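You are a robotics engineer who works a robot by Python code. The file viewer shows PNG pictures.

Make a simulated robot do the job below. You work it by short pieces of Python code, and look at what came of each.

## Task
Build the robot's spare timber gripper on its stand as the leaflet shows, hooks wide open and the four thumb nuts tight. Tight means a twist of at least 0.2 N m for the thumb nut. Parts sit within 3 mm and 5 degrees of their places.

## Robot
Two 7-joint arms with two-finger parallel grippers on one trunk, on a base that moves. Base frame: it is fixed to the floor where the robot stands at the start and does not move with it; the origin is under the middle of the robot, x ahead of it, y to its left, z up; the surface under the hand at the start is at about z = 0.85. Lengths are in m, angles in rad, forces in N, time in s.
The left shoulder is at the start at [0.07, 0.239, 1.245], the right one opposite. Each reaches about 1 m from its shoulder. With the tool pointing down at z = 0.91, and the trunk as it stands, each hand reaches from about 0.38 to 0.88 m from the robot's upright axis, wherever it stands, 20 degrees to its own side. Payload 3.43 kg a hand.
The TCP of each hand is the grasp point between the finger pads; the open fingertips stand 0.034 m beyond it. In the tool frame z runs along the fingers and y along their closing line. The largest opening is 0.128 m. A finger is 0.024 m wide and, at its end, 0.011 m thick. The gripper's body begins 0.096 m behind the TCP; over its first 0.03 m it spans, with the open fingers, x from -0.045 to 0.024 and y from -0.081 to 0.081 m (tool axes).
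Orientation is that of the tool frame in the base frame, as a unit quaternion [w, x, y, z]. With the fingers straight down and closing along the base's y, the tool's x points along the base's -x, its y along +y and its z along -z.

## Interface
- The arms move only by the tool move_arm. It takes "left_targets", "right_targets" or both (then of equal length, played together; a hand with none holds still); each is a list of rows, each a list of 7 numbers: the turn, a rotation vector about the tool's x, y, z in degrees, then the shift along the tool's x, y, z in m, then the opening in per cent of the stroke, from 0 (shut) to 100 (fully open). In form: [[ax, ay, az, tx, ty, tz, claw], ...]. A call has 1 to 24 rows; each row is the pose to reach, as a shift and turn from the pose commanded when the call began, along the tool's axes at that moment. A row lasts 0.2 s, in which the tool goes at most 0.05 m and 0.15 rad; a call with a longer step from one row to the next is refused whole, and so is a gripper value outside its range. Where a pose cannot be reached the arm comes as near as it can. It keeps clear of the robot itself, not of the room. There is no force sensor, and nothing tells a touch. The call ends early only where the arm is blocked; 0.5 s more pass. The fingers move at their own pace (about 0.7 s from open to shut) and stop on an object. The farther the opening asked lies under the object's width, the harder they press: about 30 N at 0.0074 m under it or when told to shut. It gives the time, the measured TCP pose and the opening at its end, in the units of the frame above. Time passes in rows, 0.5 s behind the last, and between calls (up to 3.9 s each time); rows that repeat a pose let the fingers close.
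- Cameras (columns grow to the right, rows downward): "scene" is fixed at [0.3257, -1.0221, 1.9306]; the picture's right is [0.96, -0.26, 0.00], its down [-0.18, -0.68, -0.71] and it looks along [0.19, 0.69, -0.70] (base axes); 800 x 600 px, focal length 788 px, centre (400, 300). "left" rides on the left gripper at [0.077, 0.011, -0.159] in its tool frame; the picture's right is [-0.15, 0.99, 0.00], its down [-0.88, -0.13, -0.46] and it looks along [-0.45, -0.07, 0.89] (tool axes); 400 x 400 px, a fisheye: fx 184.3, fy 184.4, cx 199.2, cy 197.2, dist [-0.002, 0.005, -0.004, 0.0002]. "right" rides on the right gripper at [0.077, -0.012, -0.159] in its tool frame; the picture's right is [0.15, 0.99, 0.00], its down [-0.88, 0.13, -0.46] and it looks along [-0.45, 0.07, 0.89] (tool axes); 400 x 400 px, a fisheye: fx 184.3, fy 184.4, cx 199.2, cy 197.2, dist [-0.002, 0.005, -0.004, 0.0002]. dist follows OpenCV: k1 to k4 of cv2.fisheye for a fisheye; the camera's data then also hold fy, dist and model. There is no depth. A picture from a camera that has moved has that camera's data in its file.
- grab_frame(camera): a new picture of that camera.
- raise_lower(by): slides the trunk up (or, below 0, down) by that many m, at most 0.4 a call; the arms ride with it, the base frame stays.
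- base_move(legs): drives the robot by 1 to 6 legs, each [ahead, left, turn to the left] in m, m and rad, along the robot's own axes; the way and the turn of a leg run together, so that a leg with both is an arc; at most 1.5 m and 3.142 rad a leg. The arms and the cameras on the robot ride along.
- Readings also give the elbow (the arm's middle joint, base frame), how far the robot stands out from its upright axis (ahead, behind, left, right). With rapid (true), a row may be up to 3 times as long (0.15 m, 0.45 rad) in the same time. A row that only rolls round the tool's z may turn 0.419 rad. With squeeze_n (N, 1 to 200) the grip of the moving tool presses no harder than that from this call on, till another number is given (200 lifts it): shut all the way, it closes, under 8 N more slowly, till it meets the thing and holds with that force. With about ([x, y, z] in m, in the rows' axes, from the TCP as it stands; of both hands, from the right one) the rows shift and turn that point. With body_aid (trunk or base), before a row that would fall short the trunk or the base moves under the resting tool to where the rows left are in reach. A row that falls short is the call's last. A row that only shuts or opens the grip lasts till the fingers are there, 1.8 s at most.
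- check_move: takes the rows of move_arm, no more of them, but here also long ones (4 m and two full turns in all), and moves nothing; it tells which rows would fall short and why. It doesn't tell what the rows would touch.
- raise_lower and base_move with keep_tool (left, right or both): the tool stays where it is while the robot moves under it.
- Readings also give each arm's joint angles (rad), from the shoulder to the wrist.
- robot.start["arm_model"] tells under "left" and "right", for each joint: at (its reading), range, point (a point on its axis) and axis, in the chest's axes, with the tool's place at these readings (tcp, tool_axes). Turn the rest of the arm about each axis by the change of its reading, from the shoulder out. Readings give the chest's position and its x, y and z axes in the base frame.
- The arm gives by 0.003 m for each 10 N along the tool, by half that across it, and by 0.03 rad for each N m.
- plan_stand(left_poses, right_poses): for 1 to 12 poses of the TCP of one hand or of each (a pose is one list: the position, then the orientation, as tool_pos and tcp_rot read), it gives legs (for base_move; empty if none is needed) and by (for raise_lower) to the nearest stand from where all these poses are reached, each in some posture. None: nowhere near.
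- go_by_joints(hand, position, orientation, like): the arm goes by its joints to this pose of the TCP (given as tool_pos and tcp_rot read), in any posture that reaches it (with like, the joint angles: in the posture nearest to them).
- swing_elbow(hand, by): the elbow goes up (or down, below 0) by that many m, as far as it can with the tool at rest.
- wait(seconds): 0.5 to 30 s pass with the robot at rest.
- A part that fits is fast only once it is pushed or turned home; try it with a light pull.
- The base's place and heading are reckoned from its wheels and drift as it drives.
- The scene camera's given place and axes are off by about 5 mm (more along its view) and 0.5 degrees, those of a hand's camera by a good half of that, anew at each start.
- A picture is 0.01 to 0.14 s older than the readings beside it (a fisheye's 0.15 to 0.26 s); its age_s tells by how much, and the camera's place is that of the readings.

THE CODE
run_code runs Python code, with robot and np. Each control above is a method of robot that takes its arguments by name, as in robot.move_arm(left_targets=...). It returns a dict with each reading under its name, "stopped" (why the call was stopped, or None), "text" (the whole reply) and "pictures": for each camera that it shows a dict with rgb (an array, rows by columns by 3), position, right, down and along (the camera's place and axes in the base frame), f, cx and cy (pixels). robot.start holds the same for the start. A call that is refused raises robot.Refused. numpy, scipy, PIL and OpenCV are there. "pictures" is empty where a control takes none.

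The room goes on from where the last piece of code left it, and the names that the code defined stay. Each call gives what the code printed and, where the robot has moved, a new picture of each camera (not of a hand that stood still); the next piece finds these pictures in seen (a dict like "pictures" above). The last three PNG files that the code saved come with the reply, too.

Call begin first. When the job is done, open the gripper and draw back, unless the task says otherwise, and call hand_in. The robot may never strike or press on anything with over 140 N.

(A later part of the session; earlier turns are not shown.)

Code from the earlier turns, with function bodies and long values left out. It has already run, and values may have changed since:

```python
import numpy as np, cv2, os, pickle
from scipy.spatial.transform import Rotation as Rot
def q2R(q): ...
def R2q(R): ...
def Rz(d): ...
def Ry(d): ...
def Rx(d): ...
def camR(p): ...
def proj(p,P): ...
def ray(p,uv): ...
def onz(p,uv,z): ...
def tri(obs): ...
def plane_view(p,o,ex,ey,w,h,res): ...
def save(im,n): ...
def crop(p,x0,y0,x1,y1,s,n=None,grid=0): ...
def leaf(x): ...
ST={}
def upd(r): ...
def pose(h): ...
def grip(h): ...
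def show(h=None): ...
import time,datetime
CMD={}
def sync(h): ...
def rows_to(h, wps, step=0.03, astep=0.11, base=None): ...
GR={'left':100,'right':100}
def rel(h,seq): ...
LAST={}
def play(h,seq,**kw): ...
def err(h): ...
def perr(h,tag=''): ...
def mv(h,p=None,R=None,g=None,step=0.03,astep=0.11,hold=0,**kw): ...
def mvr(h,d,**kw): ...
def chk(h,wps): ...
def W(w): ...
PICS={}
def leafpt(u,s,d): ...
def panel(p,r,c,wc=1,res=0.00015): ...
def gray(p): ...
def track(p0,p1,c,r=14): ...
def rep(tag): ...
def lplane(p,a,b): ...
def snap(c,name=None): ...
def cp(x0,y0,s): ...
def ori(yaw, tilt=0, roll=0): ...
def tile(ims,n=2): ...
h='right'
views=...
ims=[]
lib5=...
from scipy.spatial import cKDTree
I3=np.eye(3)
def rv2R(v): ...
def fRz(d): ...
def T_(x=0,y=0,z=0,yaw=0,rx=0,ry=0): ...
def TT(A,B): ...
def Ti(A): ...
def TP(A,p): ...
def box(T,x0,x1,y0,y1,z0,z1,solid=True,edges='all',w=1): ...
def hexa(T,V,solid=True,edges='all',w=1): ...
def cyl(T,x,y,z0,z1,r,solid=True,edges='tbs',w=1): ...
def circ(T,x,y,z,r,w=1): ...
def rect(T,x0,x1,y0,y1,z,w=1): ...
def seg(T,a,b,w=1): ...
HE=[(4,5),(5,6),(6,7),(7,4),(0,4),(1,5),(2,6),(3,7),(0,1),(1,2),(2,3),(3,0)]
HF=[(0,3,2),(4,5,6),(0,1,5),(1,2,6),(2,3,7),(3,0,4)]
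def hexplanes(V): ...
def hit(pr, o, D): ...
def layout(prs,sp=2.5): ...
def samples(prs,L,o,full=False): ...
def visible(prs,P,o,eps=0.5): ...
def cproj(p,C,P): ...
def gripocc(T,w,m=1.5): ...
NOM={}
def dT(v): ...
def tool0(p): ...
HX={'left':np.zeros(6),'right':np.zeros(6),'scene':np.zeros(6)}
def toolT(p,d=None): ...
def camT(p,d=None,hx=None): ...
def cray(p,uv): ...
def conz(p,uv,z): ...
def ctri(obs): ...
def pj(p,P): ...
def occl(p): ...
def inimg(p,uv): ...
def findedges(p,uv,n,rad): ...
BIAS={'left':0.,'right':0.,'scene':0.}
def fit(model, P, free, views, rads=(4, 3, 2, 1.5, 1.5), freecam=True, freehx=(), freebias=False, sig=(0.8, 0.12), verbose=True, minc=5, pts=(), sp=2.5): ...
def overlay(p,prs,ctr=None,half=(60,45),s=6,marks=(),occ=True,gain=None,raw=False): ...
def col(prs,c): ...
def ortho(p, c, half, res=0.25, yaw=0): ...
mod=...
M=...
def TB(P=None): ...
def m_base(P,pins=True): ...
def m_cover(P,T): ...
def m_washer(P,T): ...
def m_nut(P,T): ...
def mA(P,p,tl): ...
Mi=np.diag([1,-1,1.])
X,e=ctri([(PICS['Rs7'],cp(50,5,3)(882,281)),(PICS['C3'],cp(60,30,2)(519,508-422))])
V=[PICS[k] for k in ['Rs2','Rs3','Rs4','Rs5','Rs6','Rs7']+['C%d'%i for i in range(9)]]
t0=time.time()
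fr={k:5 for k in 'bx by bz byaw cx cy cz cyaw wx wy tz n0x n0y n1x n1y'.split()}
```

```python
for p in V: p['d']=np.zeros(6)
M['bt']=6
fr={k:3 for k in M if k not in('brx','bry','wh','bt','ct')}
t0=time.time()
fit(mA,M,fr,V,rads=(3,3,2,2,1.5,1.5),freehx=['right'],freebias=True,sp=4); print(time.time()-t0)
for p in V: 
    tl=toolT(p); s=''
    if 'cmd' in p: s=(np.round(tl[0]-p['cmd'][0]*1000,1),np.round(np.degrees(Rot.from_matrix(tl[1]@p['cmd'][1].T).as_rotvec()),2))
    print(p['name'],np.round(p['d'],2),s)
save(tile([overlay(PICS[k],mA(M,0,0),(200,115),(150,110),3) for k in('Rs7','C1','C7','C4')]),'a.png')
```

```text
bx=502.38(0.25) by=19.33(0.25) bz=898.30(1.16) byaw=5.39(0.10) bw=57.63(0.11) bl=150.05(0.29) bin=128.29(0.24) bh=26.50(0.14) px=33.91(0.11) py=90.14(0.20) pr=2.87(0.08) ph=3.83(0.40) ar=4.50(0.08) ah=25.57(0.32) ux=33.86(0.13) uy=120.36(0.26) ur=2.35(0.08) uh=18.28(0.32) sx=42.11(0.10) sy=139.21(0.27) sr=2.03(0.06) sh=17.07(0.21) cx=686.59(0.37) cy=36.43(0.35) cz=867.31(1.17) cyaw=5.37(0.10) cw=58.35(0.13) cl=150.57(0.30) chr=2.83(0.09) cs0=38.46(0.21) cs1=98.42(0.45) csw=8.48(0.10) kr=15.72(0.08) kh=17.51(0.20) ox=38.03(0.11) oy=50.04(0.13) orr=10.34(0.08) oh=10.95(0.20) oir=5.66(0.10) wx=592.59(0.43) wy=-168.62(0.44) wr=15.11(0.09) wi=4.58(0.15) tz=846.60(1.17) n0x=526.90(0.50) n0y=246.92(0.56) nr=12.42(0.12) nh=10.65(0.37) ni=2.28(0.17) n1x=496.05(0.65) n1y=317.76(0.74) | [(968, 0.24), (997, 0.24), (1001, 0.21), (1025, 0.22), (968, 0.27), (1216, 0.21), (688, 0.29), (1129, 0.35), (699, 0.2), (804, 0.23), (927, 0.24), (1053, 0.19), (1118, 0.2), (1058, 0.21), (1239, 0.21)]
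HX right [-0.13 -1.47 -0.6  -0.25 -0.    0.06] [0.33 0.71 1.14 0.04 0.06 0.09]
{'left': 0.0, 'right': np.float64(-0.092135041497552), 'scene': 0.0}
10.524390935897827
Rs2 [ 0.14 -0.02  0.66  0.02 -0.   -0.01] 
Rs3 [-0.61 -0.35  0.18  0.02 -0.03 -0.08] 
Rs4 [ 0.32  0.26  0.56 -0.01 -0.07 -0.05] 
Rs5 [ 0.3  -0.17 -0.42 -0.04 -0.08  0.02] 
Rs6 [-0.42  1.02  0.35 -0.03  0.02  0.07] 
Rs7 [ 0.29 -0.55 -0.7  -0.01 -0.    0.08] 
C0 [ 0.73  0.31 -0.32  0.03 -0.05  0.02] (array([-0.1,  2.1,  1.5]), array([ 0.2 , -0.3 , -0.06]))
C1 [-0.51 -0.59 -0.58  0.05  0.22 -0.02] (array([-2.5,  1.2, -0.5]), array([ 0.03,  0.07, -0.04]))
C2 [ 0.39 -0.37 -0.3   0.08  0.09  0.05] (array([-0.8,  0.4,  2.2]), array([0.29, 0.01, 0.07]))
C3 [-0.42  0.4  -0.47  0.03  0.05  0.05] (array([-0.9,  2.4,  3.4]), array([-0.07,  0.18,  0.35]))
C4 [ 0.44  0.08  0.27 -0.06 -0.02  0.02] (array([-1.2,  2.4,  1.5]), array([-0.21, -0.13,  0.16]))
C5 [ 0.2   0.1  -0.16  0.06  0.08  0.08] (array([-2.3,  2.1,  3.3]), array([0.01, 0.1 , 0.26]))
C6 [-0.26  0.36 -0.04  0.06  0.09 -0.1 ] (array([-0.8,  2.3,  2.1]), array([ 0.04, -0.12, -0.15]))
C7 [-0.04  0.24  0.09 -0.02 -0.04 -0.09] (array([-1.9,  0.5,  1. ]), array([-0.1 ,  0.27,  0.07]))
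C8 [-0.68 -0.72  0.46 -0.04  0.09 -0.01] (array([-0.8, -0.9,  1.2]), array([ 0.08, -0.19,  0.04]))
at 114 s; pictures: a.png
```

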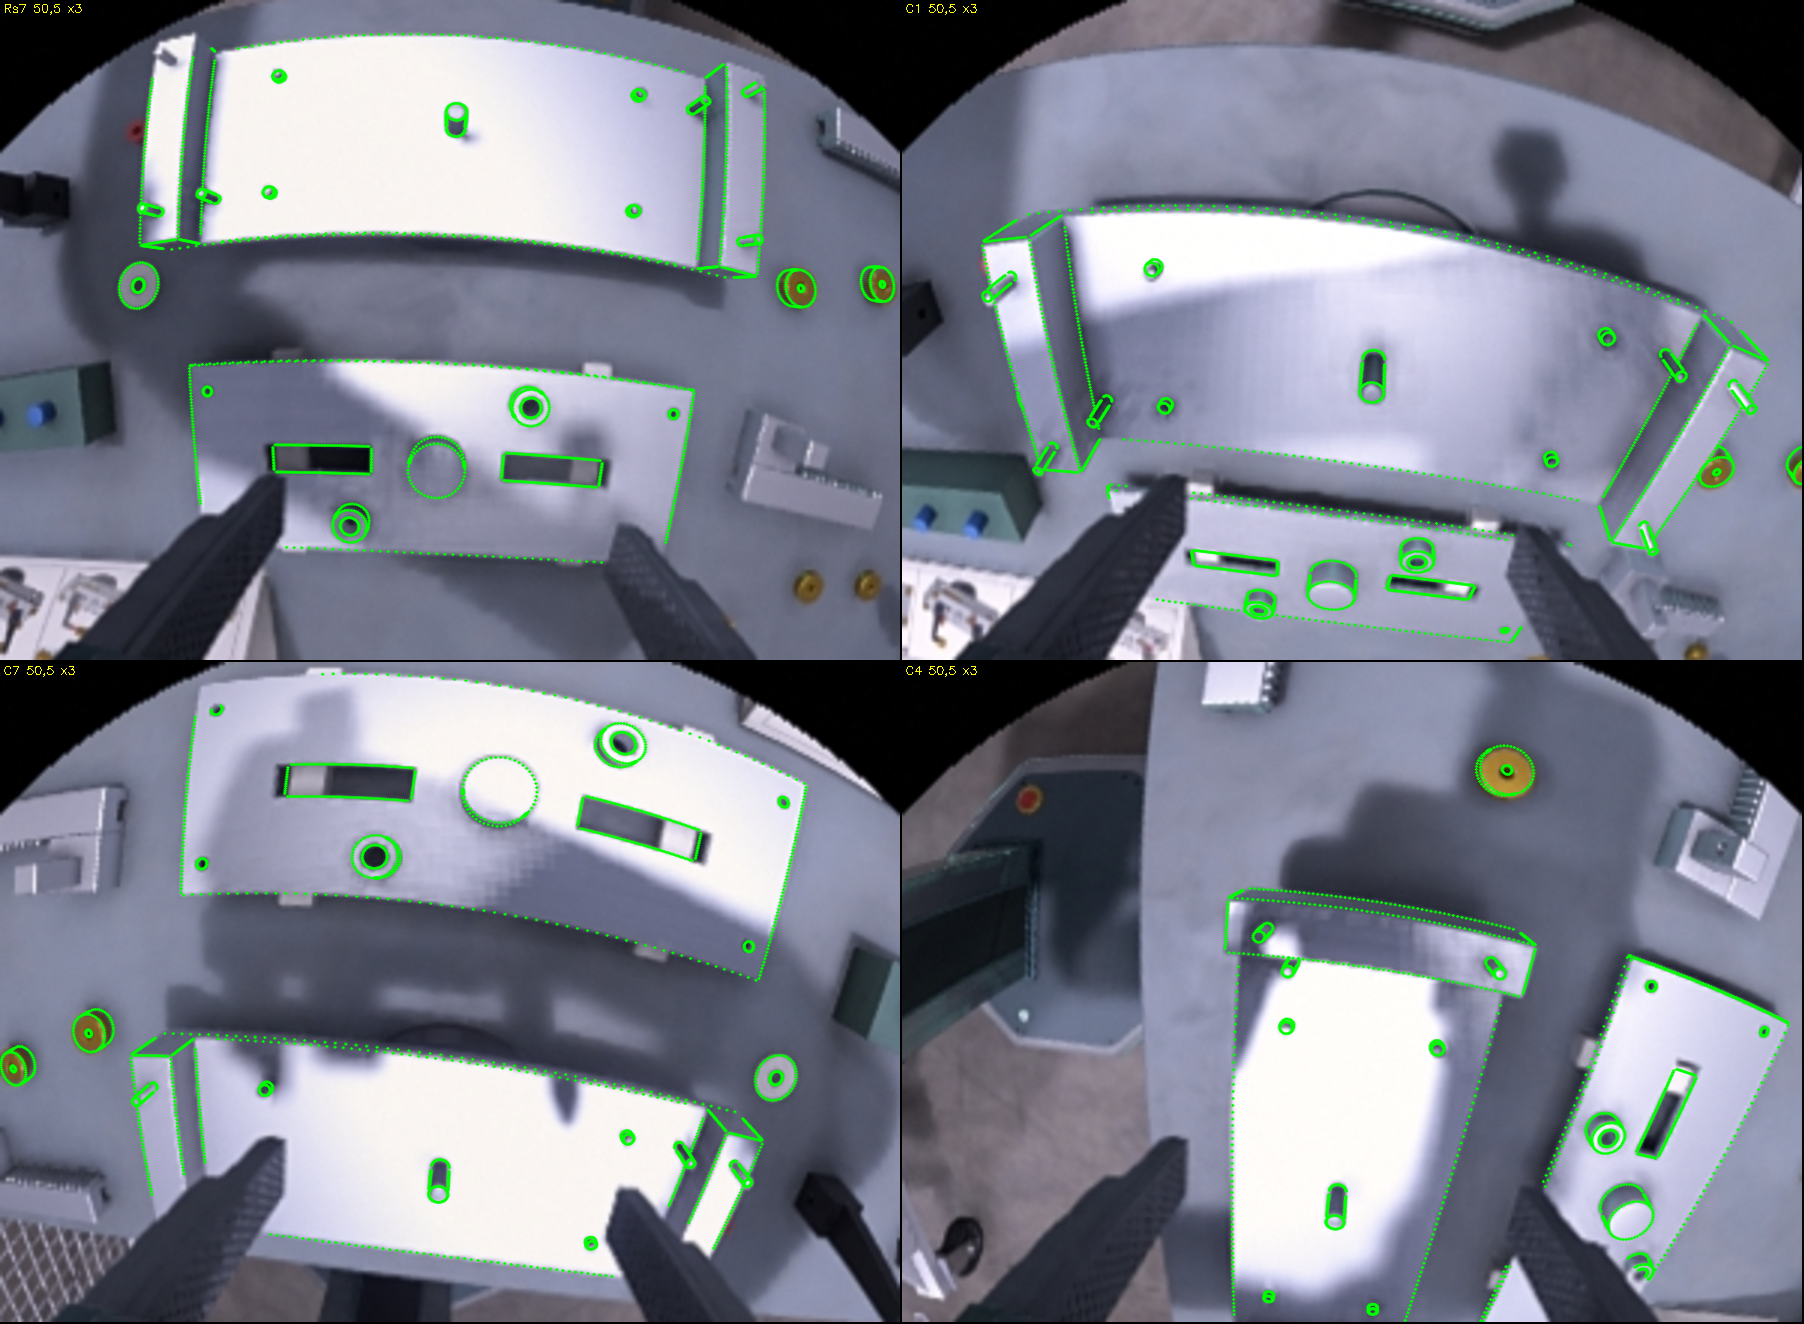

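```python
lib6=r'''
YAW={}
def go(h,p=None,yaw=None,tilt=0,roll=0,g=None,step=0.03,astep=0.11,hold=0,**kw):
    # p in mm ; yaw unwrapped
    p0,R0=CMD[h]; p=p0 if p is None else np.array(p,float)/1000; y0=YAW[h]; yaw=y0 if yaw is None else yaw; g=GR[h] if g is None else g
    n=int(abs(yaw-y0)//80)+1; E0=Rot.from_matrix(ori(y0).T@R0).as_rotvec(); E1=Rot.from_matrix(ori(yaw).T@ori(yaw,tilt,roll)).as_rotvec()
    wps=[(p0+(p-p0)*i/n,ori(y0+(yaw-y0)*i/n)@rv2R(E0+(E1-E0)*i/n),g) for i in range(1,n+1)]
    seq=rows_to(h,wps,step,astep); seq+=[seq[-1]]*hold
    ok=play(h,seq,**kw); YAW[h]=yaw
    if 'out of reach' in LAST['r']['text']: print('OUT OF REACH',[l for l in LAST['r']['text'].split('\n') if 'reach' in l]); return False
    if ST['stands out'][2]>0.665: print('ELBOW',ST['stands out'])
    return ok
def cm(h): return CMD[h][0]*1000
def up(h,dz,**kw): return mvr(h,[0,0,dz/1000],**kw)
def dump():
    pickle.dump(dict(M=M,HX=HX,NOM=NOM,BIAS=BIAS,CMD=CMD,YAW=YAW,GR=GR),open('state.pk','wb'))
'''
open('lib6.py','w').write(lib6); exec(lib6)
YAW.update(right=-175,left=0)
go('right',[560,-60,1080],-90); go('right',[620,-300,1080],0); show('right')
h='left'; ims=[]
views=[([560,200,1040],0,0),([540,60,1000],5,20),([520,80,1000],-45,10),([520,100,1000],-85,10),([540,80,1000],-135,10),([560,100,1000],-175,10),([540,60,1000],-85,0),([540,100,1000],60,10)]
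for i,(P,y,t) in enumerate(views):
    if not go(h,P,y,t,hold=4): break
    perr(h); print(ST['left_joint angles'],ST['stands out']); p=snap(h,'CL%d'%i); ims.append(overlay(p,mA(M,0,0),(200,130),(140,105),2))
save(tile(ims,3),'a.png')
```

```text
right [ 0.6177 -0.2976  1.0815] rpy [ 0.23 -0.11  0.11] w 0.128 q [1.765, 0.846, -1.73, 1.742, -1.447, 1.529, -2.258] elb [0.3737, -0.5404, 1.3278] stop None t 121.5
 left pos [0.5563 0.2003 1.0417] dev mm [-3.7  0.3  1.7] deg [-0.    0.    0.11] w 0.128
[1.97, 0.663, -2.112, 1.972, 1.759, -1.194, 1.19] [0.673, 0.299, 0.563, 0.617]
 left pos [0.5355 0.0607 1.003 ] dev mm [-4.5  0.7  3. ] deg [-0.26  0.27 -0.27] w 0.128
[1.916, 0.316, -2.122, 2.161, 1.248, -1.147, 1.997] [0.673, 0.299, 0.423, 0.618]
 left pos [0.5179 0.0812 1.002 ] dev mm [-2.1  1.2  2. ] deg [-0.3   0.06 -0.01] w 0.128
[1.955, 0.45, -2.178, 2.133, 1.497, -0.904, 0.857] [0.673, 0.299, 0.481, 0.618]
 left pos [0.5199 0.1015 1.0036] dev mm [-0.1  1.5  3.6] deg [-0.08  0.1  -0.04] w 0.128
[1.93, 0.532, -2.157, 2.075, 1.679, -0.904, -0.065] [0.673, 0.299, 0.515, 0.618]
 left pos [0.538  0.0801 1.0023] dev mm [-2.   0.1  2.3] deg [-0.1   0.01 -0.15] w 0.128
[1.829, 0.471, -2.026, 1.878, 1.862, -1.098, -1.096] [0.673, 0.299, 0.485, 0.618]
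 left pos [0.5566 0.1013 1.0005] dev mm [-3.4  1.3  0.5] deg [ 0.07  0.34 -0.06] w 0.128
[1.772, 0.449, -1.969, 1.761, 1.874, -1.281, -1.855] [0.687, 0.299, 0.475, 0.618]
 left pos [0.5386 0.0598 1.0027] dev mm [-1.4 -0.2  2.7] deg [-0.08  0.08 -0.22] w 0.128
[1.936, 0.325, -2.142, 1.925, 1.772, -1.044, -0.042] [0.673, 0.299, 0.425, 0.618]
 left pos [0.5382 0.1005 1.0027] dev mm [-1.8  0.5  2.7] deg [-0.19  0.23 -0.27] w 0.128
[1.99, 0.307, -2.213, 1.993, 1.665, -1.108, 2.594] [0.673, 0.299, 0.42, 0.618]
at 147 s; pictures: scene, right, left, a.png
```

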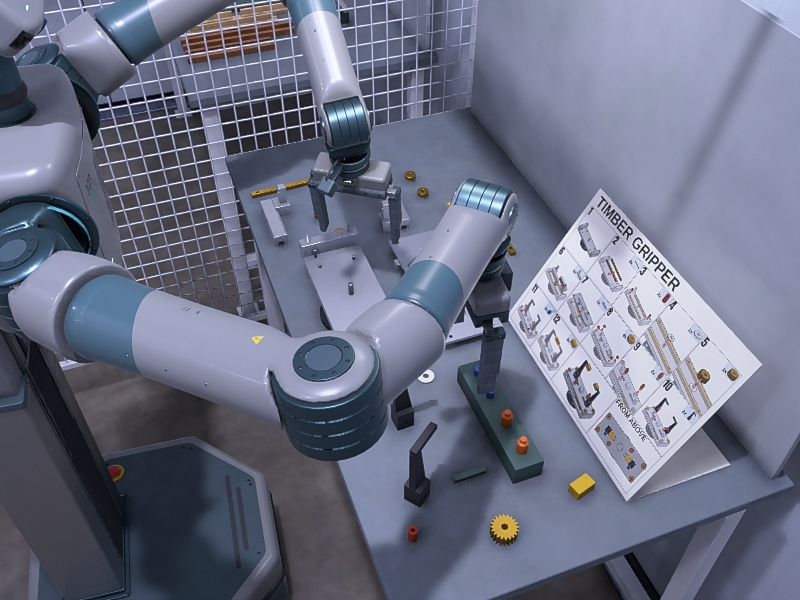

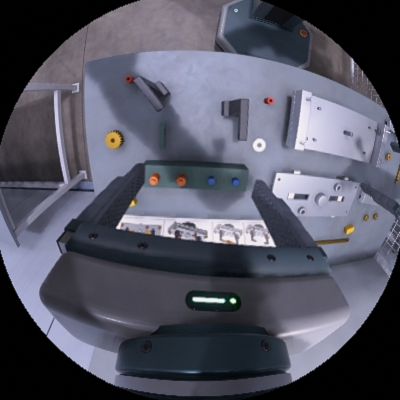

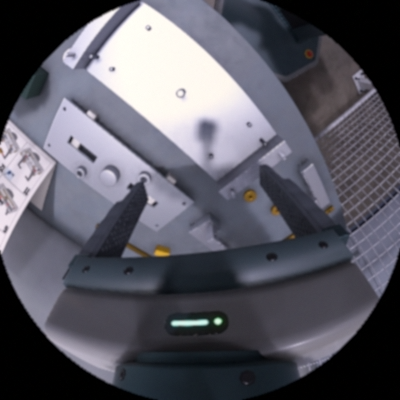

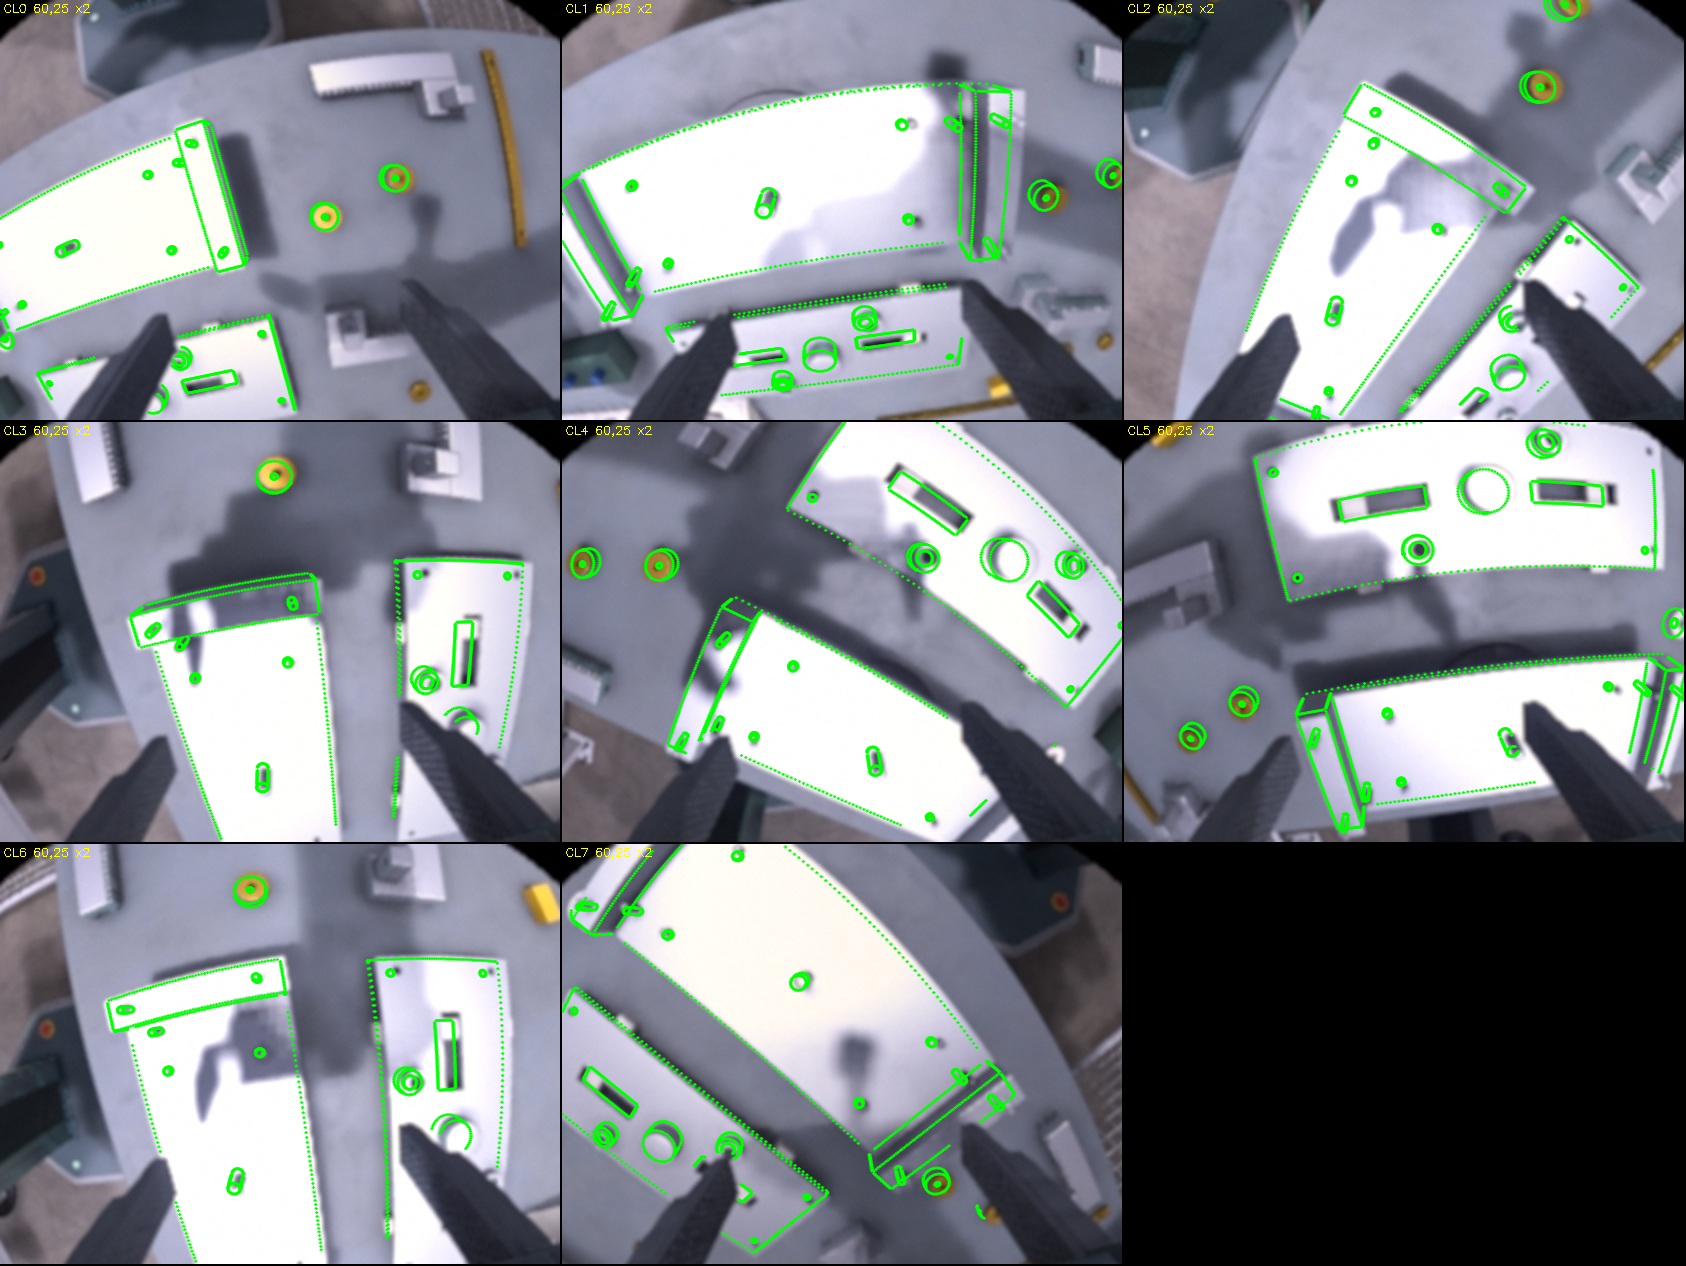

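```python
VL=[PICS['CL%d'%i] for i in range(8)]+[PICS['Ls%d'%i] for i in (0,1,3,4)]
M['cs1']=104
fit(mA,M,{},VL,rads=(7,7,6,5,4,3,3),freehx=['left'],freecam=False,sp=4)
fit(mA,M,{},VL,rads=(3,2,2),freehx=['left'],freebias=True,sp=4)
M.update(bw=58,bl=150,bin=128,px=34,py=90,ux=34,uy=120,sx=42,sy=139,cw=58,cl=150,ox=38,oy=50,wr=15)
fr={k:3 for k in M if k not in 'bw bl bin px py ux uy sx sy cw cl ox oy wr wh ct'.split()}
fit(mA,M,fr,V+VL,rads=(2,2,1.5,1.5),freehx=['right','left'],freebias=True,sp=4)
for p in VL: print(p['name'],np.round(p['d'],2))
save(tile([overlay(PICS[k],mA(M,0,0),(200,125),(150,100),3) for k in('CL1','CL5','CL3','CL7')]),'a.png')
```

```text
| [(1034, 0.36), (1191, 0.81), (890, 0.43), (865, 0.4), (1065, 0.37), (1145, 0.43), (827, 0.37), (1025, 0.44), (1116, 0.53), (907, 0.36), (1005, 0.37), (548, 0.59)]
HX left [-1.63 -3.65  8.82  0.03 -0.22 -0.03] [0.08 0.11 0.05 0.02 0.01 0.01]
 | [(1019, 0.24), (1189, 0.38), (873, 0.3), (842, 0.27), (991, 0.27), (1126, 0.24), (807, 0.29), (1019, 0.28), (1120, 0.27), (888, 0.28), (981, 0.29), (521, 0.19)]
HX left [-1.79 -3.75  8.91 -0.01 -0.27  0.1 ] [0.28 0.29 0.24 0.04 0.04 0.04]
{'left': np.float64(0.0816336848160802), 'right': np.float64(-0.092135041497552), 'scene': 0.0}
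bx=502.26(0.19) by=19.41(0.19) bz=900.41(0.99) byaw=5.53(0.07) brx=-0.12(0.03) bry=0.06(0.05) bh=27.18(0.09) bt=9.86(0.39) pr=2.81(0.06) ph=3.70(0.25) ar=4.35(0.06) ah=25.95(0.22) ur=2.21(0.06) uh=18.84(0.21) sr=2.02(0.05) sh=17.02(0.16) cx=686.08(0.20) cy=37.02(0.26) cz=870.73(0.99) cyaw=5.51(0.07) chr=2.85(0.06) cs0=38.46(0.16) cs1=103.68(0.21) csw=8.38(0.07) kr=15.82(0.07) kh=17.44(0.17) orr=10.52(0.06) oh=10.86(0.15) oir=5.56(0.07) wx=592.87(0.36) wy=-168.05(0.24) wi=4.55(0.15) tz=849.89(1.00) n0x=526.38(0.31) n0y=245.68(0.22) nr=12.55(0.06) nh=10.86(0.27) ni=2.67(0.08) n1x=496.93(0.39) n1y=318.01(0.27) | [(978, 0.25), (974, 0.26), (999, 0.26), (1022, 0.24), (975, 0.24), (1232, 0.24), (581, 0.21), (1150, 0.26), (671, 0.24), (771, 0.23), (906, 0.25), (1067, 0.25), (1124, 0.23), (1066, 0.22), (1254, 0.2), (1015, 0.25), (1164, 0.34), (805, 0.29), (814, 0.25), (966, 0.22), (1119, 0.21), (796, 0.25), (1023, 0.3), (1089, 0.25), (879, 0.25), (966, 0.24), (521, 0.18)]
HX right [-0.01 -0.57 -2.91 -0.34  0.03 -0.08] [0.29 0.61 0.85 0.04 0.05 0.07]
HX left [-1.93 -2.65  6.65 -0.03 -0.22  0.04] [0.31 0.63 0.85 0.05 0.06 0.07]
{'left': np.float64(0.061608865239931795), 'right': np.float64(-0.1160188426442812), 'scene': 0.0}
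CL0 [0.47 0.51 0.44 0.08 0.12 0.06]
CL1 [ 0.07 -1.56 -0.29  0.03 -0.05  0.02]
CL2 [-0.18  0.67 -0.67 -0.01 -0.06  0.03]
CL3 [ 0.66 -0.48 -0.47 -0.04  0.14 -0.02]
CL4 [ 0.33 -0.01  0.27 -0.07  0.08 -0.06]
CL5 [ 0.51 -0.45 -0.21 -0.01  0.04 -0.08]
CL6 [ 0.18 -0.07 -0.38  0.08  0.04 -0.  ]
CL7 [ 0.2  -0.44  0.8   0.    0.07  0.13]
Ls0 [ 0.64 -1.31 -0.16  0.02 -0.08 -0.05]
Ls1 [-0.08  1.17  0.68 -0.    0.04 -0.02]
Ls3 [ 0.19  0.48  0.02 -0.05  0.1  -0.08]
Ls4 [-0.05 -0.85 -0.56 -0.02 -0.03  0.05]
at 147 s; pictures: a.png
```

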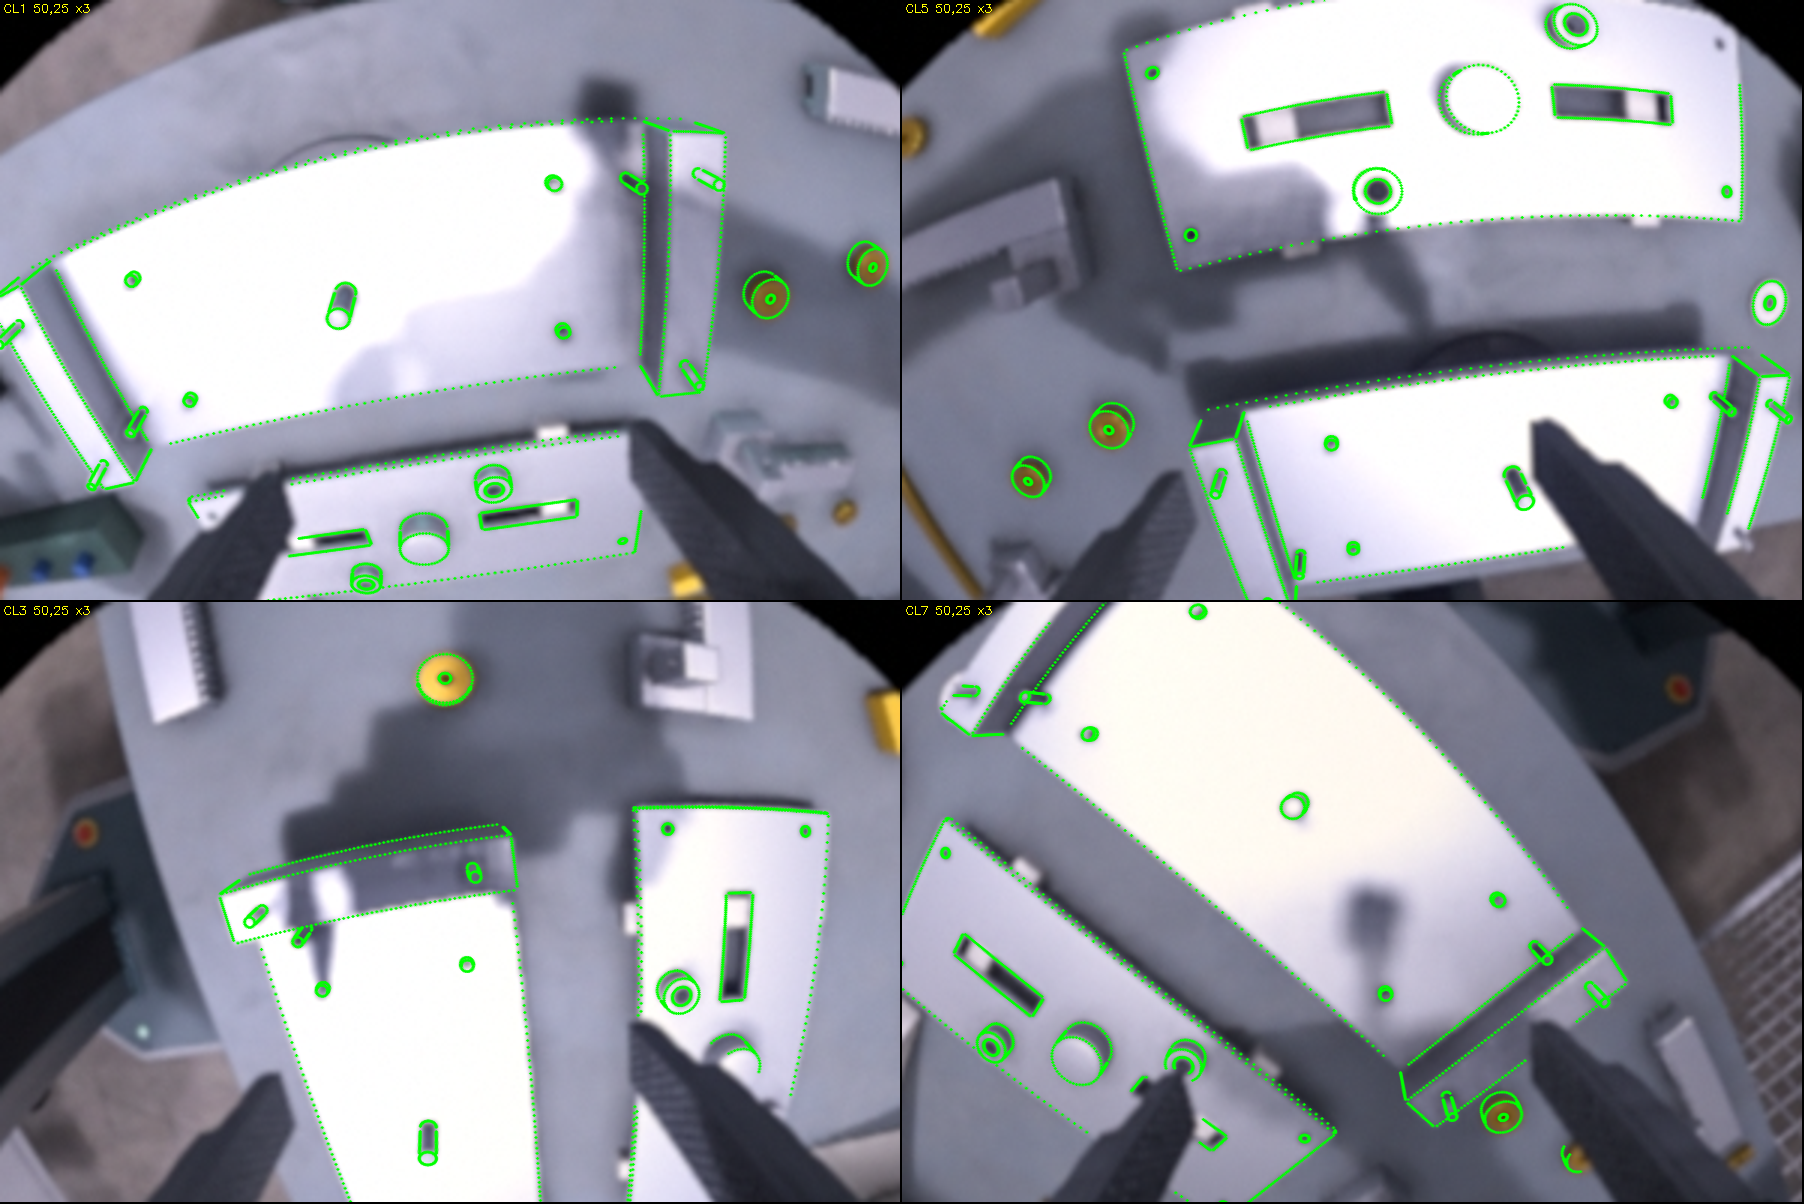

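```python
M['brx']=M['bry']=0; dump()
def m_fing(T,w):
    o=[]
    for s in(1,-1):
        a=w/2; o.append(hexa(T,[[-12,s*a,-40],[12,s*a,-40],[12,s*(a+20),-40],[-12,s*(a+20),-40],[-12,s*a,34],[12,s*a,34],[12,s*(a+11),34],[-12,s*(a+11),34]]))
    return o
ims=[]
for k in ('Rs6','CL7'):
    p=PICS[k]; T=toolT(p)
    for s in(-1,1): ims.append(overlay(p,m_fing(T,128),TP(T,[0,s*66,10]),(35,35),6,occ=False))
save(tile(ims,4),'a.png')
save(tile([ortho(PICS['Ls2'],(440,370,860),(130,130),0.35),ortho(PICS['Ls1'],(440,370,874),(130,130),0.35)]),'b.png')
save(tile([ortho(PICS['Ls5'],(720,280,860),(150,130),0.35),ortho(PICS['Ls4'],(720,280,860),(150,130),0.35)]),'c.png')
```

```text
at 147 s; pictures: a.png, b.png, c.png
```

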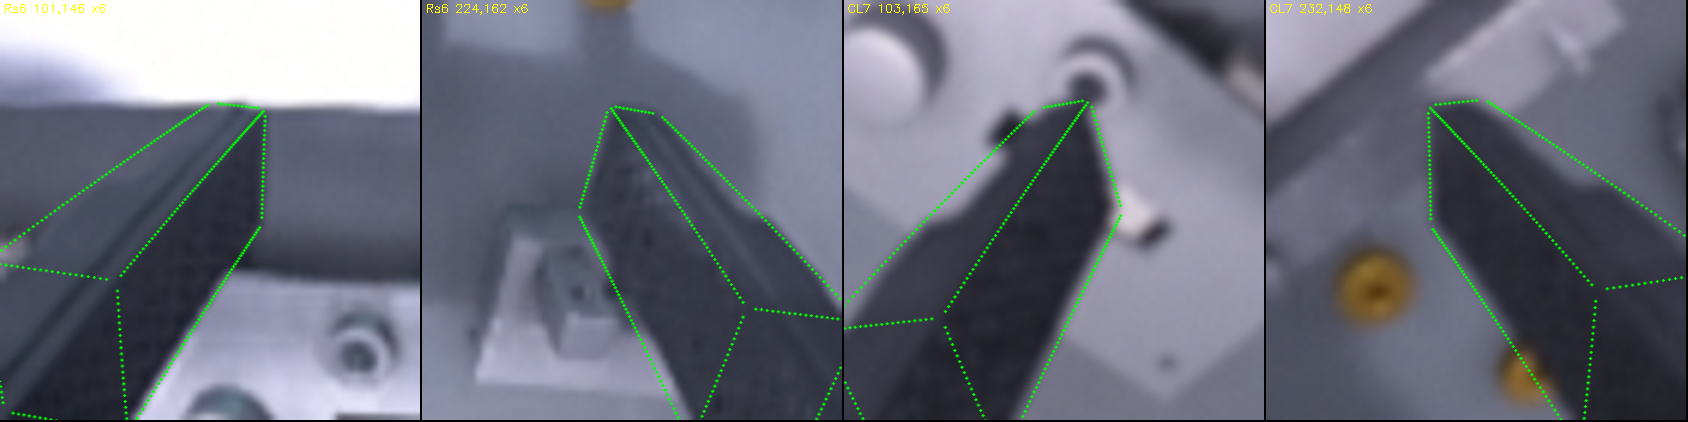

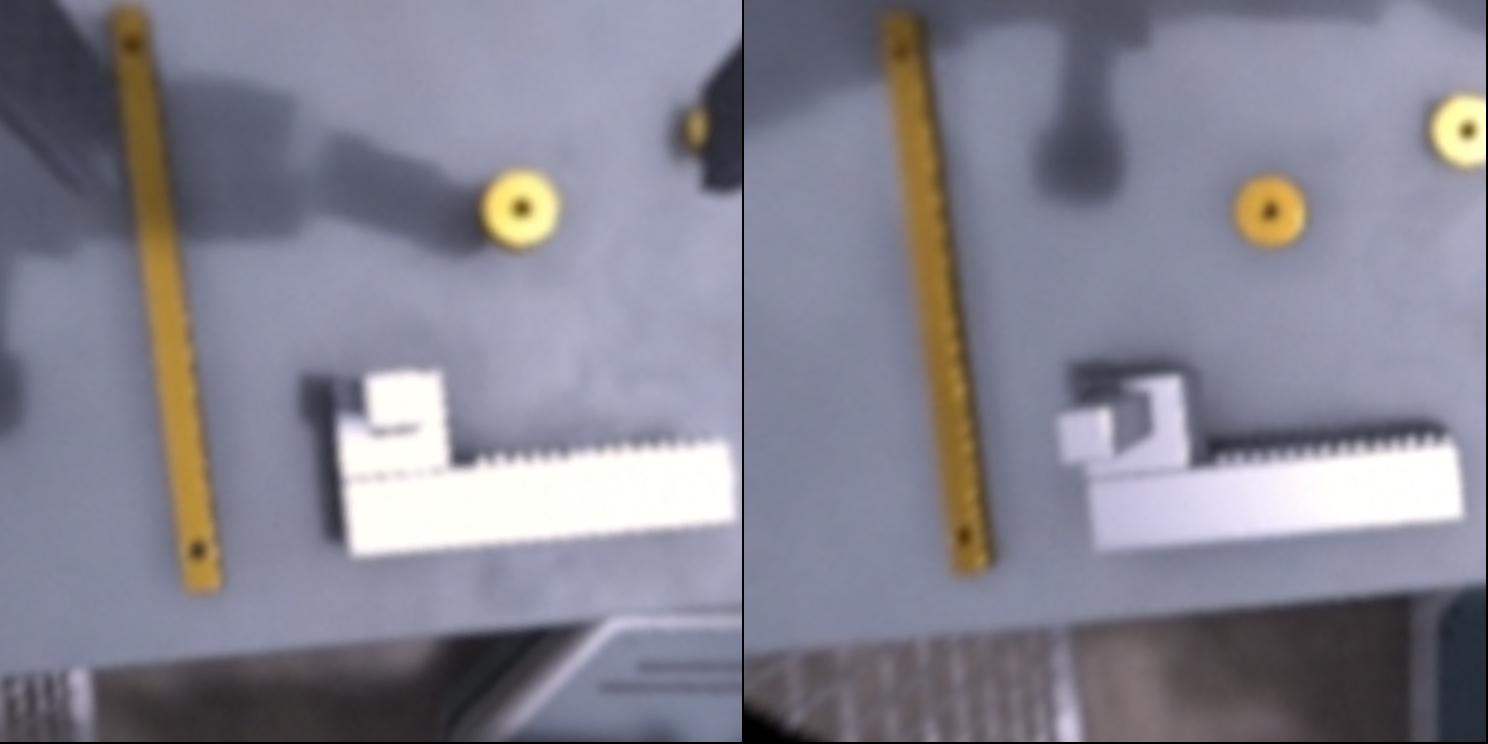

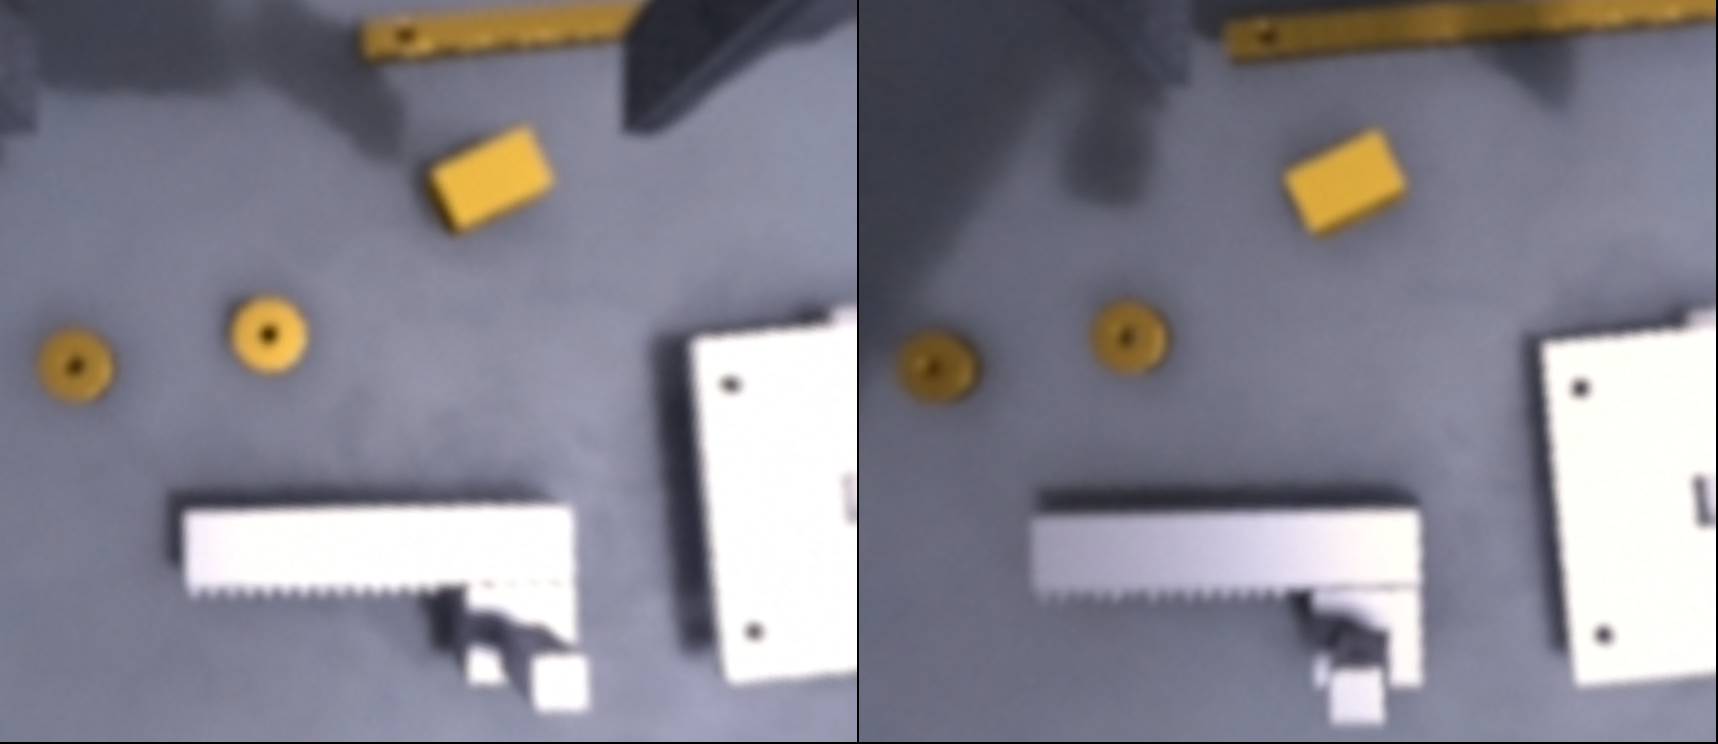

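```python
mod2=r'''
def m_rail(P,T): return [box(T,-P['rw'],P['rw'],-P['rl'],P['rl'],0,P['rh']),circ(T,0,90,P['rh'],P['rhr'],w=2),circ(T,0,-90,P['rh'],P['rhr'],w=2)]
def m_car(P,T):
    return [box(T,P['kx0'],P['kx1'],P['ky0'],P['ky1'],0,P['kz'],edges=[0,2,3,4,5,6,7,8,10,11]),box(T,P['kx1'],P['kx2'],P['ky2'],P['ky1'],P['kz0'],P['kz2'],edges=[0,1,2,5,6,8,9,10]),
      box(T,-P['kpx'],P['kpx'],-P['kpy'],P['kpy'],P['kz2'],P['kpz'],edges='nb'),box(T,P['kx1'],P['kx1']+3,P['ky0'],P['ky2']-8,0,P['kz'],edges=None)]
def m_pad(P,T): return [box(T,-P['dl'],P['dl'],-P['dw'],P['dw'],0,P['dh'])]
def TO(P,n,z=None): return T_(P[n+'x'],P[n+'y'],P['tz'] if z is None else z,P.get(n+'a',0))
def xy(n,s=5,a=True): return {n+k:s for k in ('xya' if a else 'xy')}
'''
open('mod2.py','w').write(mod2); exec(mod2)
M.update(rw=6,rl=102,rh=8,rhr=2.8,r0x=466,r0y=442.2,r0a=-82.6,r1x=842.5,r1y=198.4,r1a=3,
 kx0=-46,kx1=-21,kx2=10,ky0=-111,ky1=17,ky2=-17,kz=22,kz0=0,kz2=22,kpx=8,kpy=8,kpz=58,k0x=427,k0y=363.5,k0a=5,k1x=627,k1y=248,k1a=181,
 dl=18,dw=11,dh=18,d0x=786,d0y=259,d0a=116,n2x=733,n2y=335.8,n3x=721.8,n3y=403.5)
def mL(P,p,tl): return m_rail(P,TO(P,'r0'))+m_rail(P,TO(P,'r1'))+m_car(P,TO(P,'k0'))+m_car(P,TO(P,'k1'))+m_pad(P,TO(P,'d0'))+sum([m_nut(P,TO(P,'n%d'%i)) for i in range(4)],[])
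save(tile([overlay(PICS[k],mL(M,0,0),c,(100,75),4) for k,c in(('Ls2',(427,363,870)),('Ls4',(720,280,860)),('C4',(627,248,870)),('Rs6',(427,363,870)))]),'a.png')
```

```text
at 147 s; pictures: a.png
```

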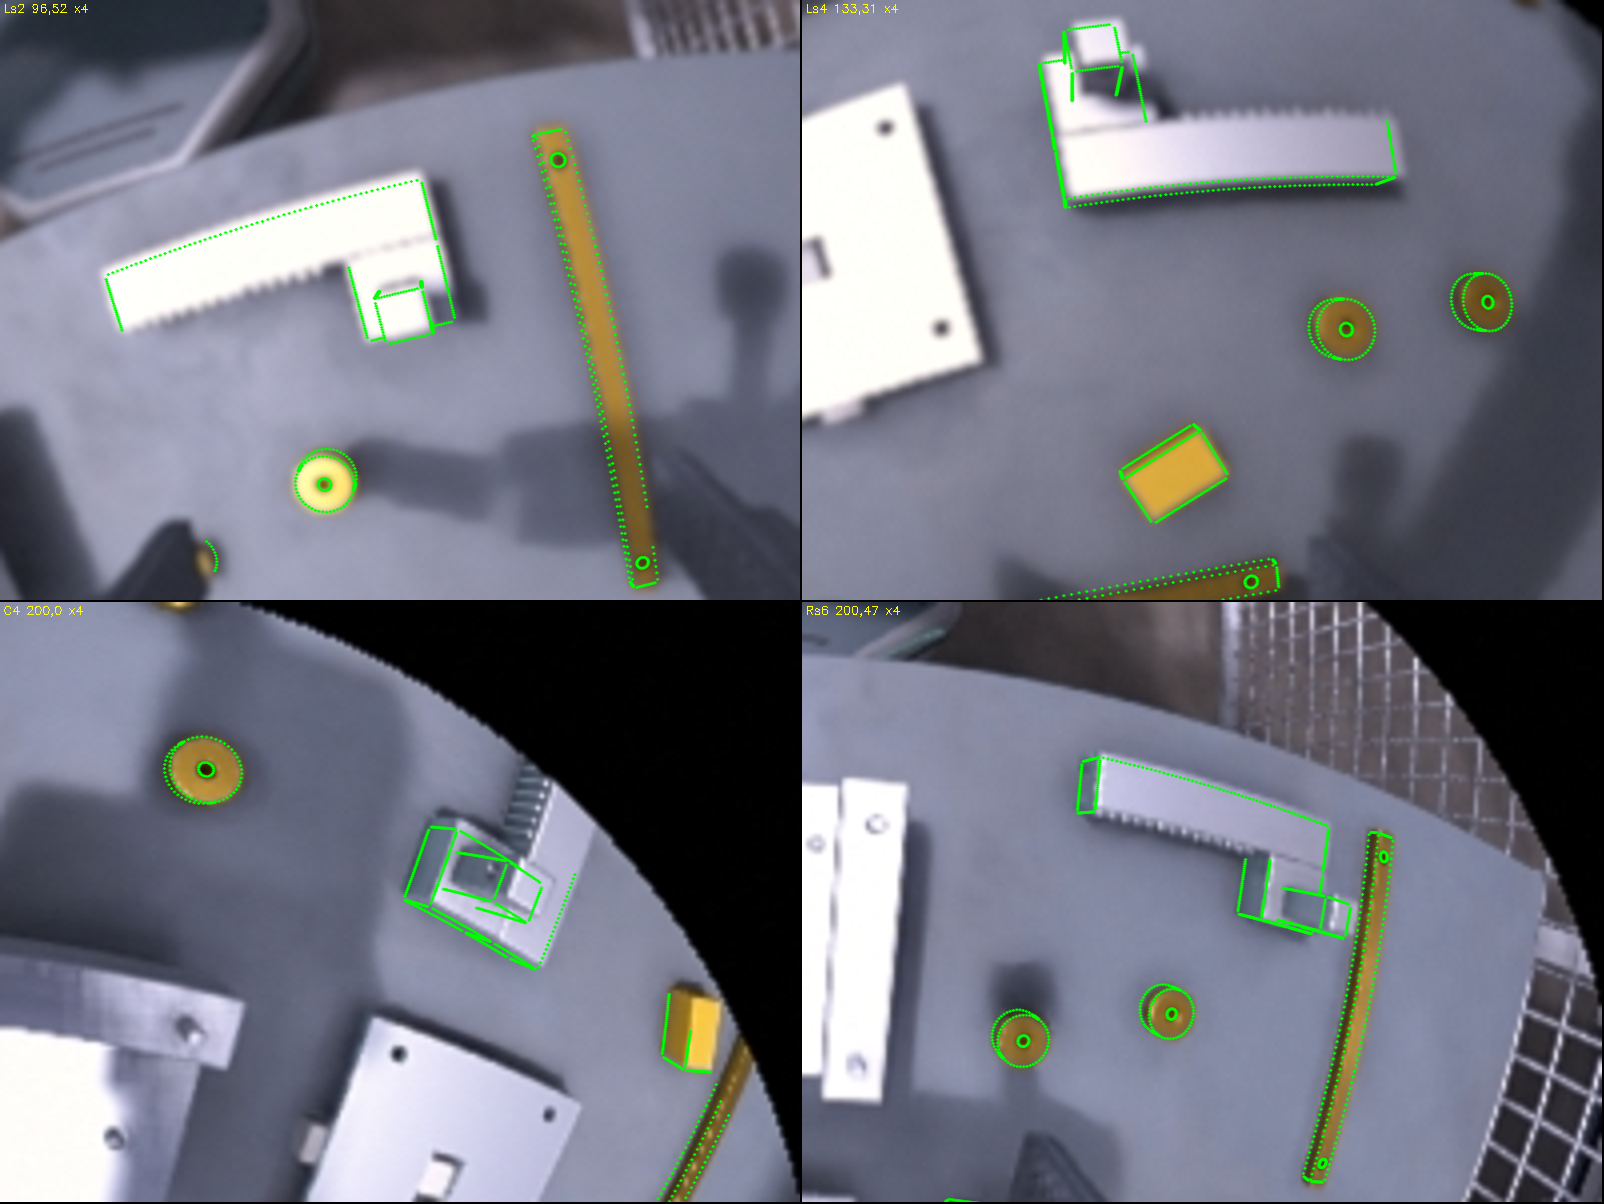

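```python
M.update(kx0=-47,kz=24,kz2=24,kpz=62,k1y=249.5)
def mAL(P,p,tl): return mA(P,p,tl)[:-4]+mL(P,p,tl)
VV=[PICS[k] for k in 'Ls0 Ls1 Ls2 Ls3 Ls4 Ls5 Ls6 CL0 CL2 CL3 CL5 CL6 Rs5 Rs6 Rs7 C3 C4 C7 C8'.split()]
fr={k:3 for k in 'rw rl rh rhr kx0 kx1 kx2 ky0 ky1 ky2 kz kz2 kpx kpy kpz dl dw dh nr nh'.split()}
for n in 'r0 r1 k0 k1 d0'.split(): fr.update(xy(n))
for n in 'n0 n1 n2 n3'.split(): fr.update(xy(n,a=False))
fit(mAL,M,fr,VV,rads=(3,3,2,2,1.5),sp=4)
save(tile([overlay(PICS[k],mL(M,0,0),c,(60,45),6) for k,c in(('C8',(627,288,870)),('C3',(627,248,870)),('C4',(627,248,870)),('Rs6',(427,333,870)))]),'a.png')
save(tile([ortho(PICS['Rs1'],(640,-380,862),(170,180),0.4),ortho(PICS['Rs2'],(600,-280,885),(170,180),0.4)]),'b.png')
```

```text
rw=6.45(0.07) rl=103.98(0.23) rh=7.58(0.14) rhr=2.92(0.12) kx0=-46.88(0.13) kx1=-19.66(0.65) kx2=11.98(0.13) ky0=-112.00(0.18) ky1=18.04(0.13) ky2=-18.24(0.15) kz=23.38(0.18) kz2=23.37(0.21) kpx=7.60(0.08) kpy=7.82(0.10) kpz=63.40(0.22) dl=17.82(0.17) dw=11.07(0.16) dh=18.16(0.38) nr=12.39(0.05) nh=11.56(0.16) r0x=466.81(0.16) r0y=442.26(0.17) r0a=-82.55(0.07) r1x=845.69(0.17) r1y=198.21(0.26) r1a=5.01(0.11) k0x=425.28(0.14) k0y=363.48(0.18) k0a=5.33(0.10) k1x=626.93(0.10) k1y=251.07(0.11) k1a=180.99(0.10) d0x=784.88(0.25) d0y=259.31(0.18) d0a=115.14(0.74) n0x=526.41(0.09) n0y=245.33(0.10) n1x=497.15(0.11) n1y=317.62(0.13) n2x=732.10(0.18) n2y=335.64(0.17) n3x=721.49(0.22) n3y=403.01(0.22) | [(1410, 0.23), (1349, 0.23), (1012, 0.24), (1484, 0.21), (967, 0.19), (1029, 0.24), (1234, 0.23), (1508, 0.24), (1162, 0.23), (1070, 0.23), (1455, 0.2), (1053, 0.22), (1352, 0.21), (1390, 0.19), (1648, 0.24), (1197, 0.21), (1197, 0.22), (1393, 0.2), (1658, 0.19)]
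at 147 s; pictures: a.png, b.png
```

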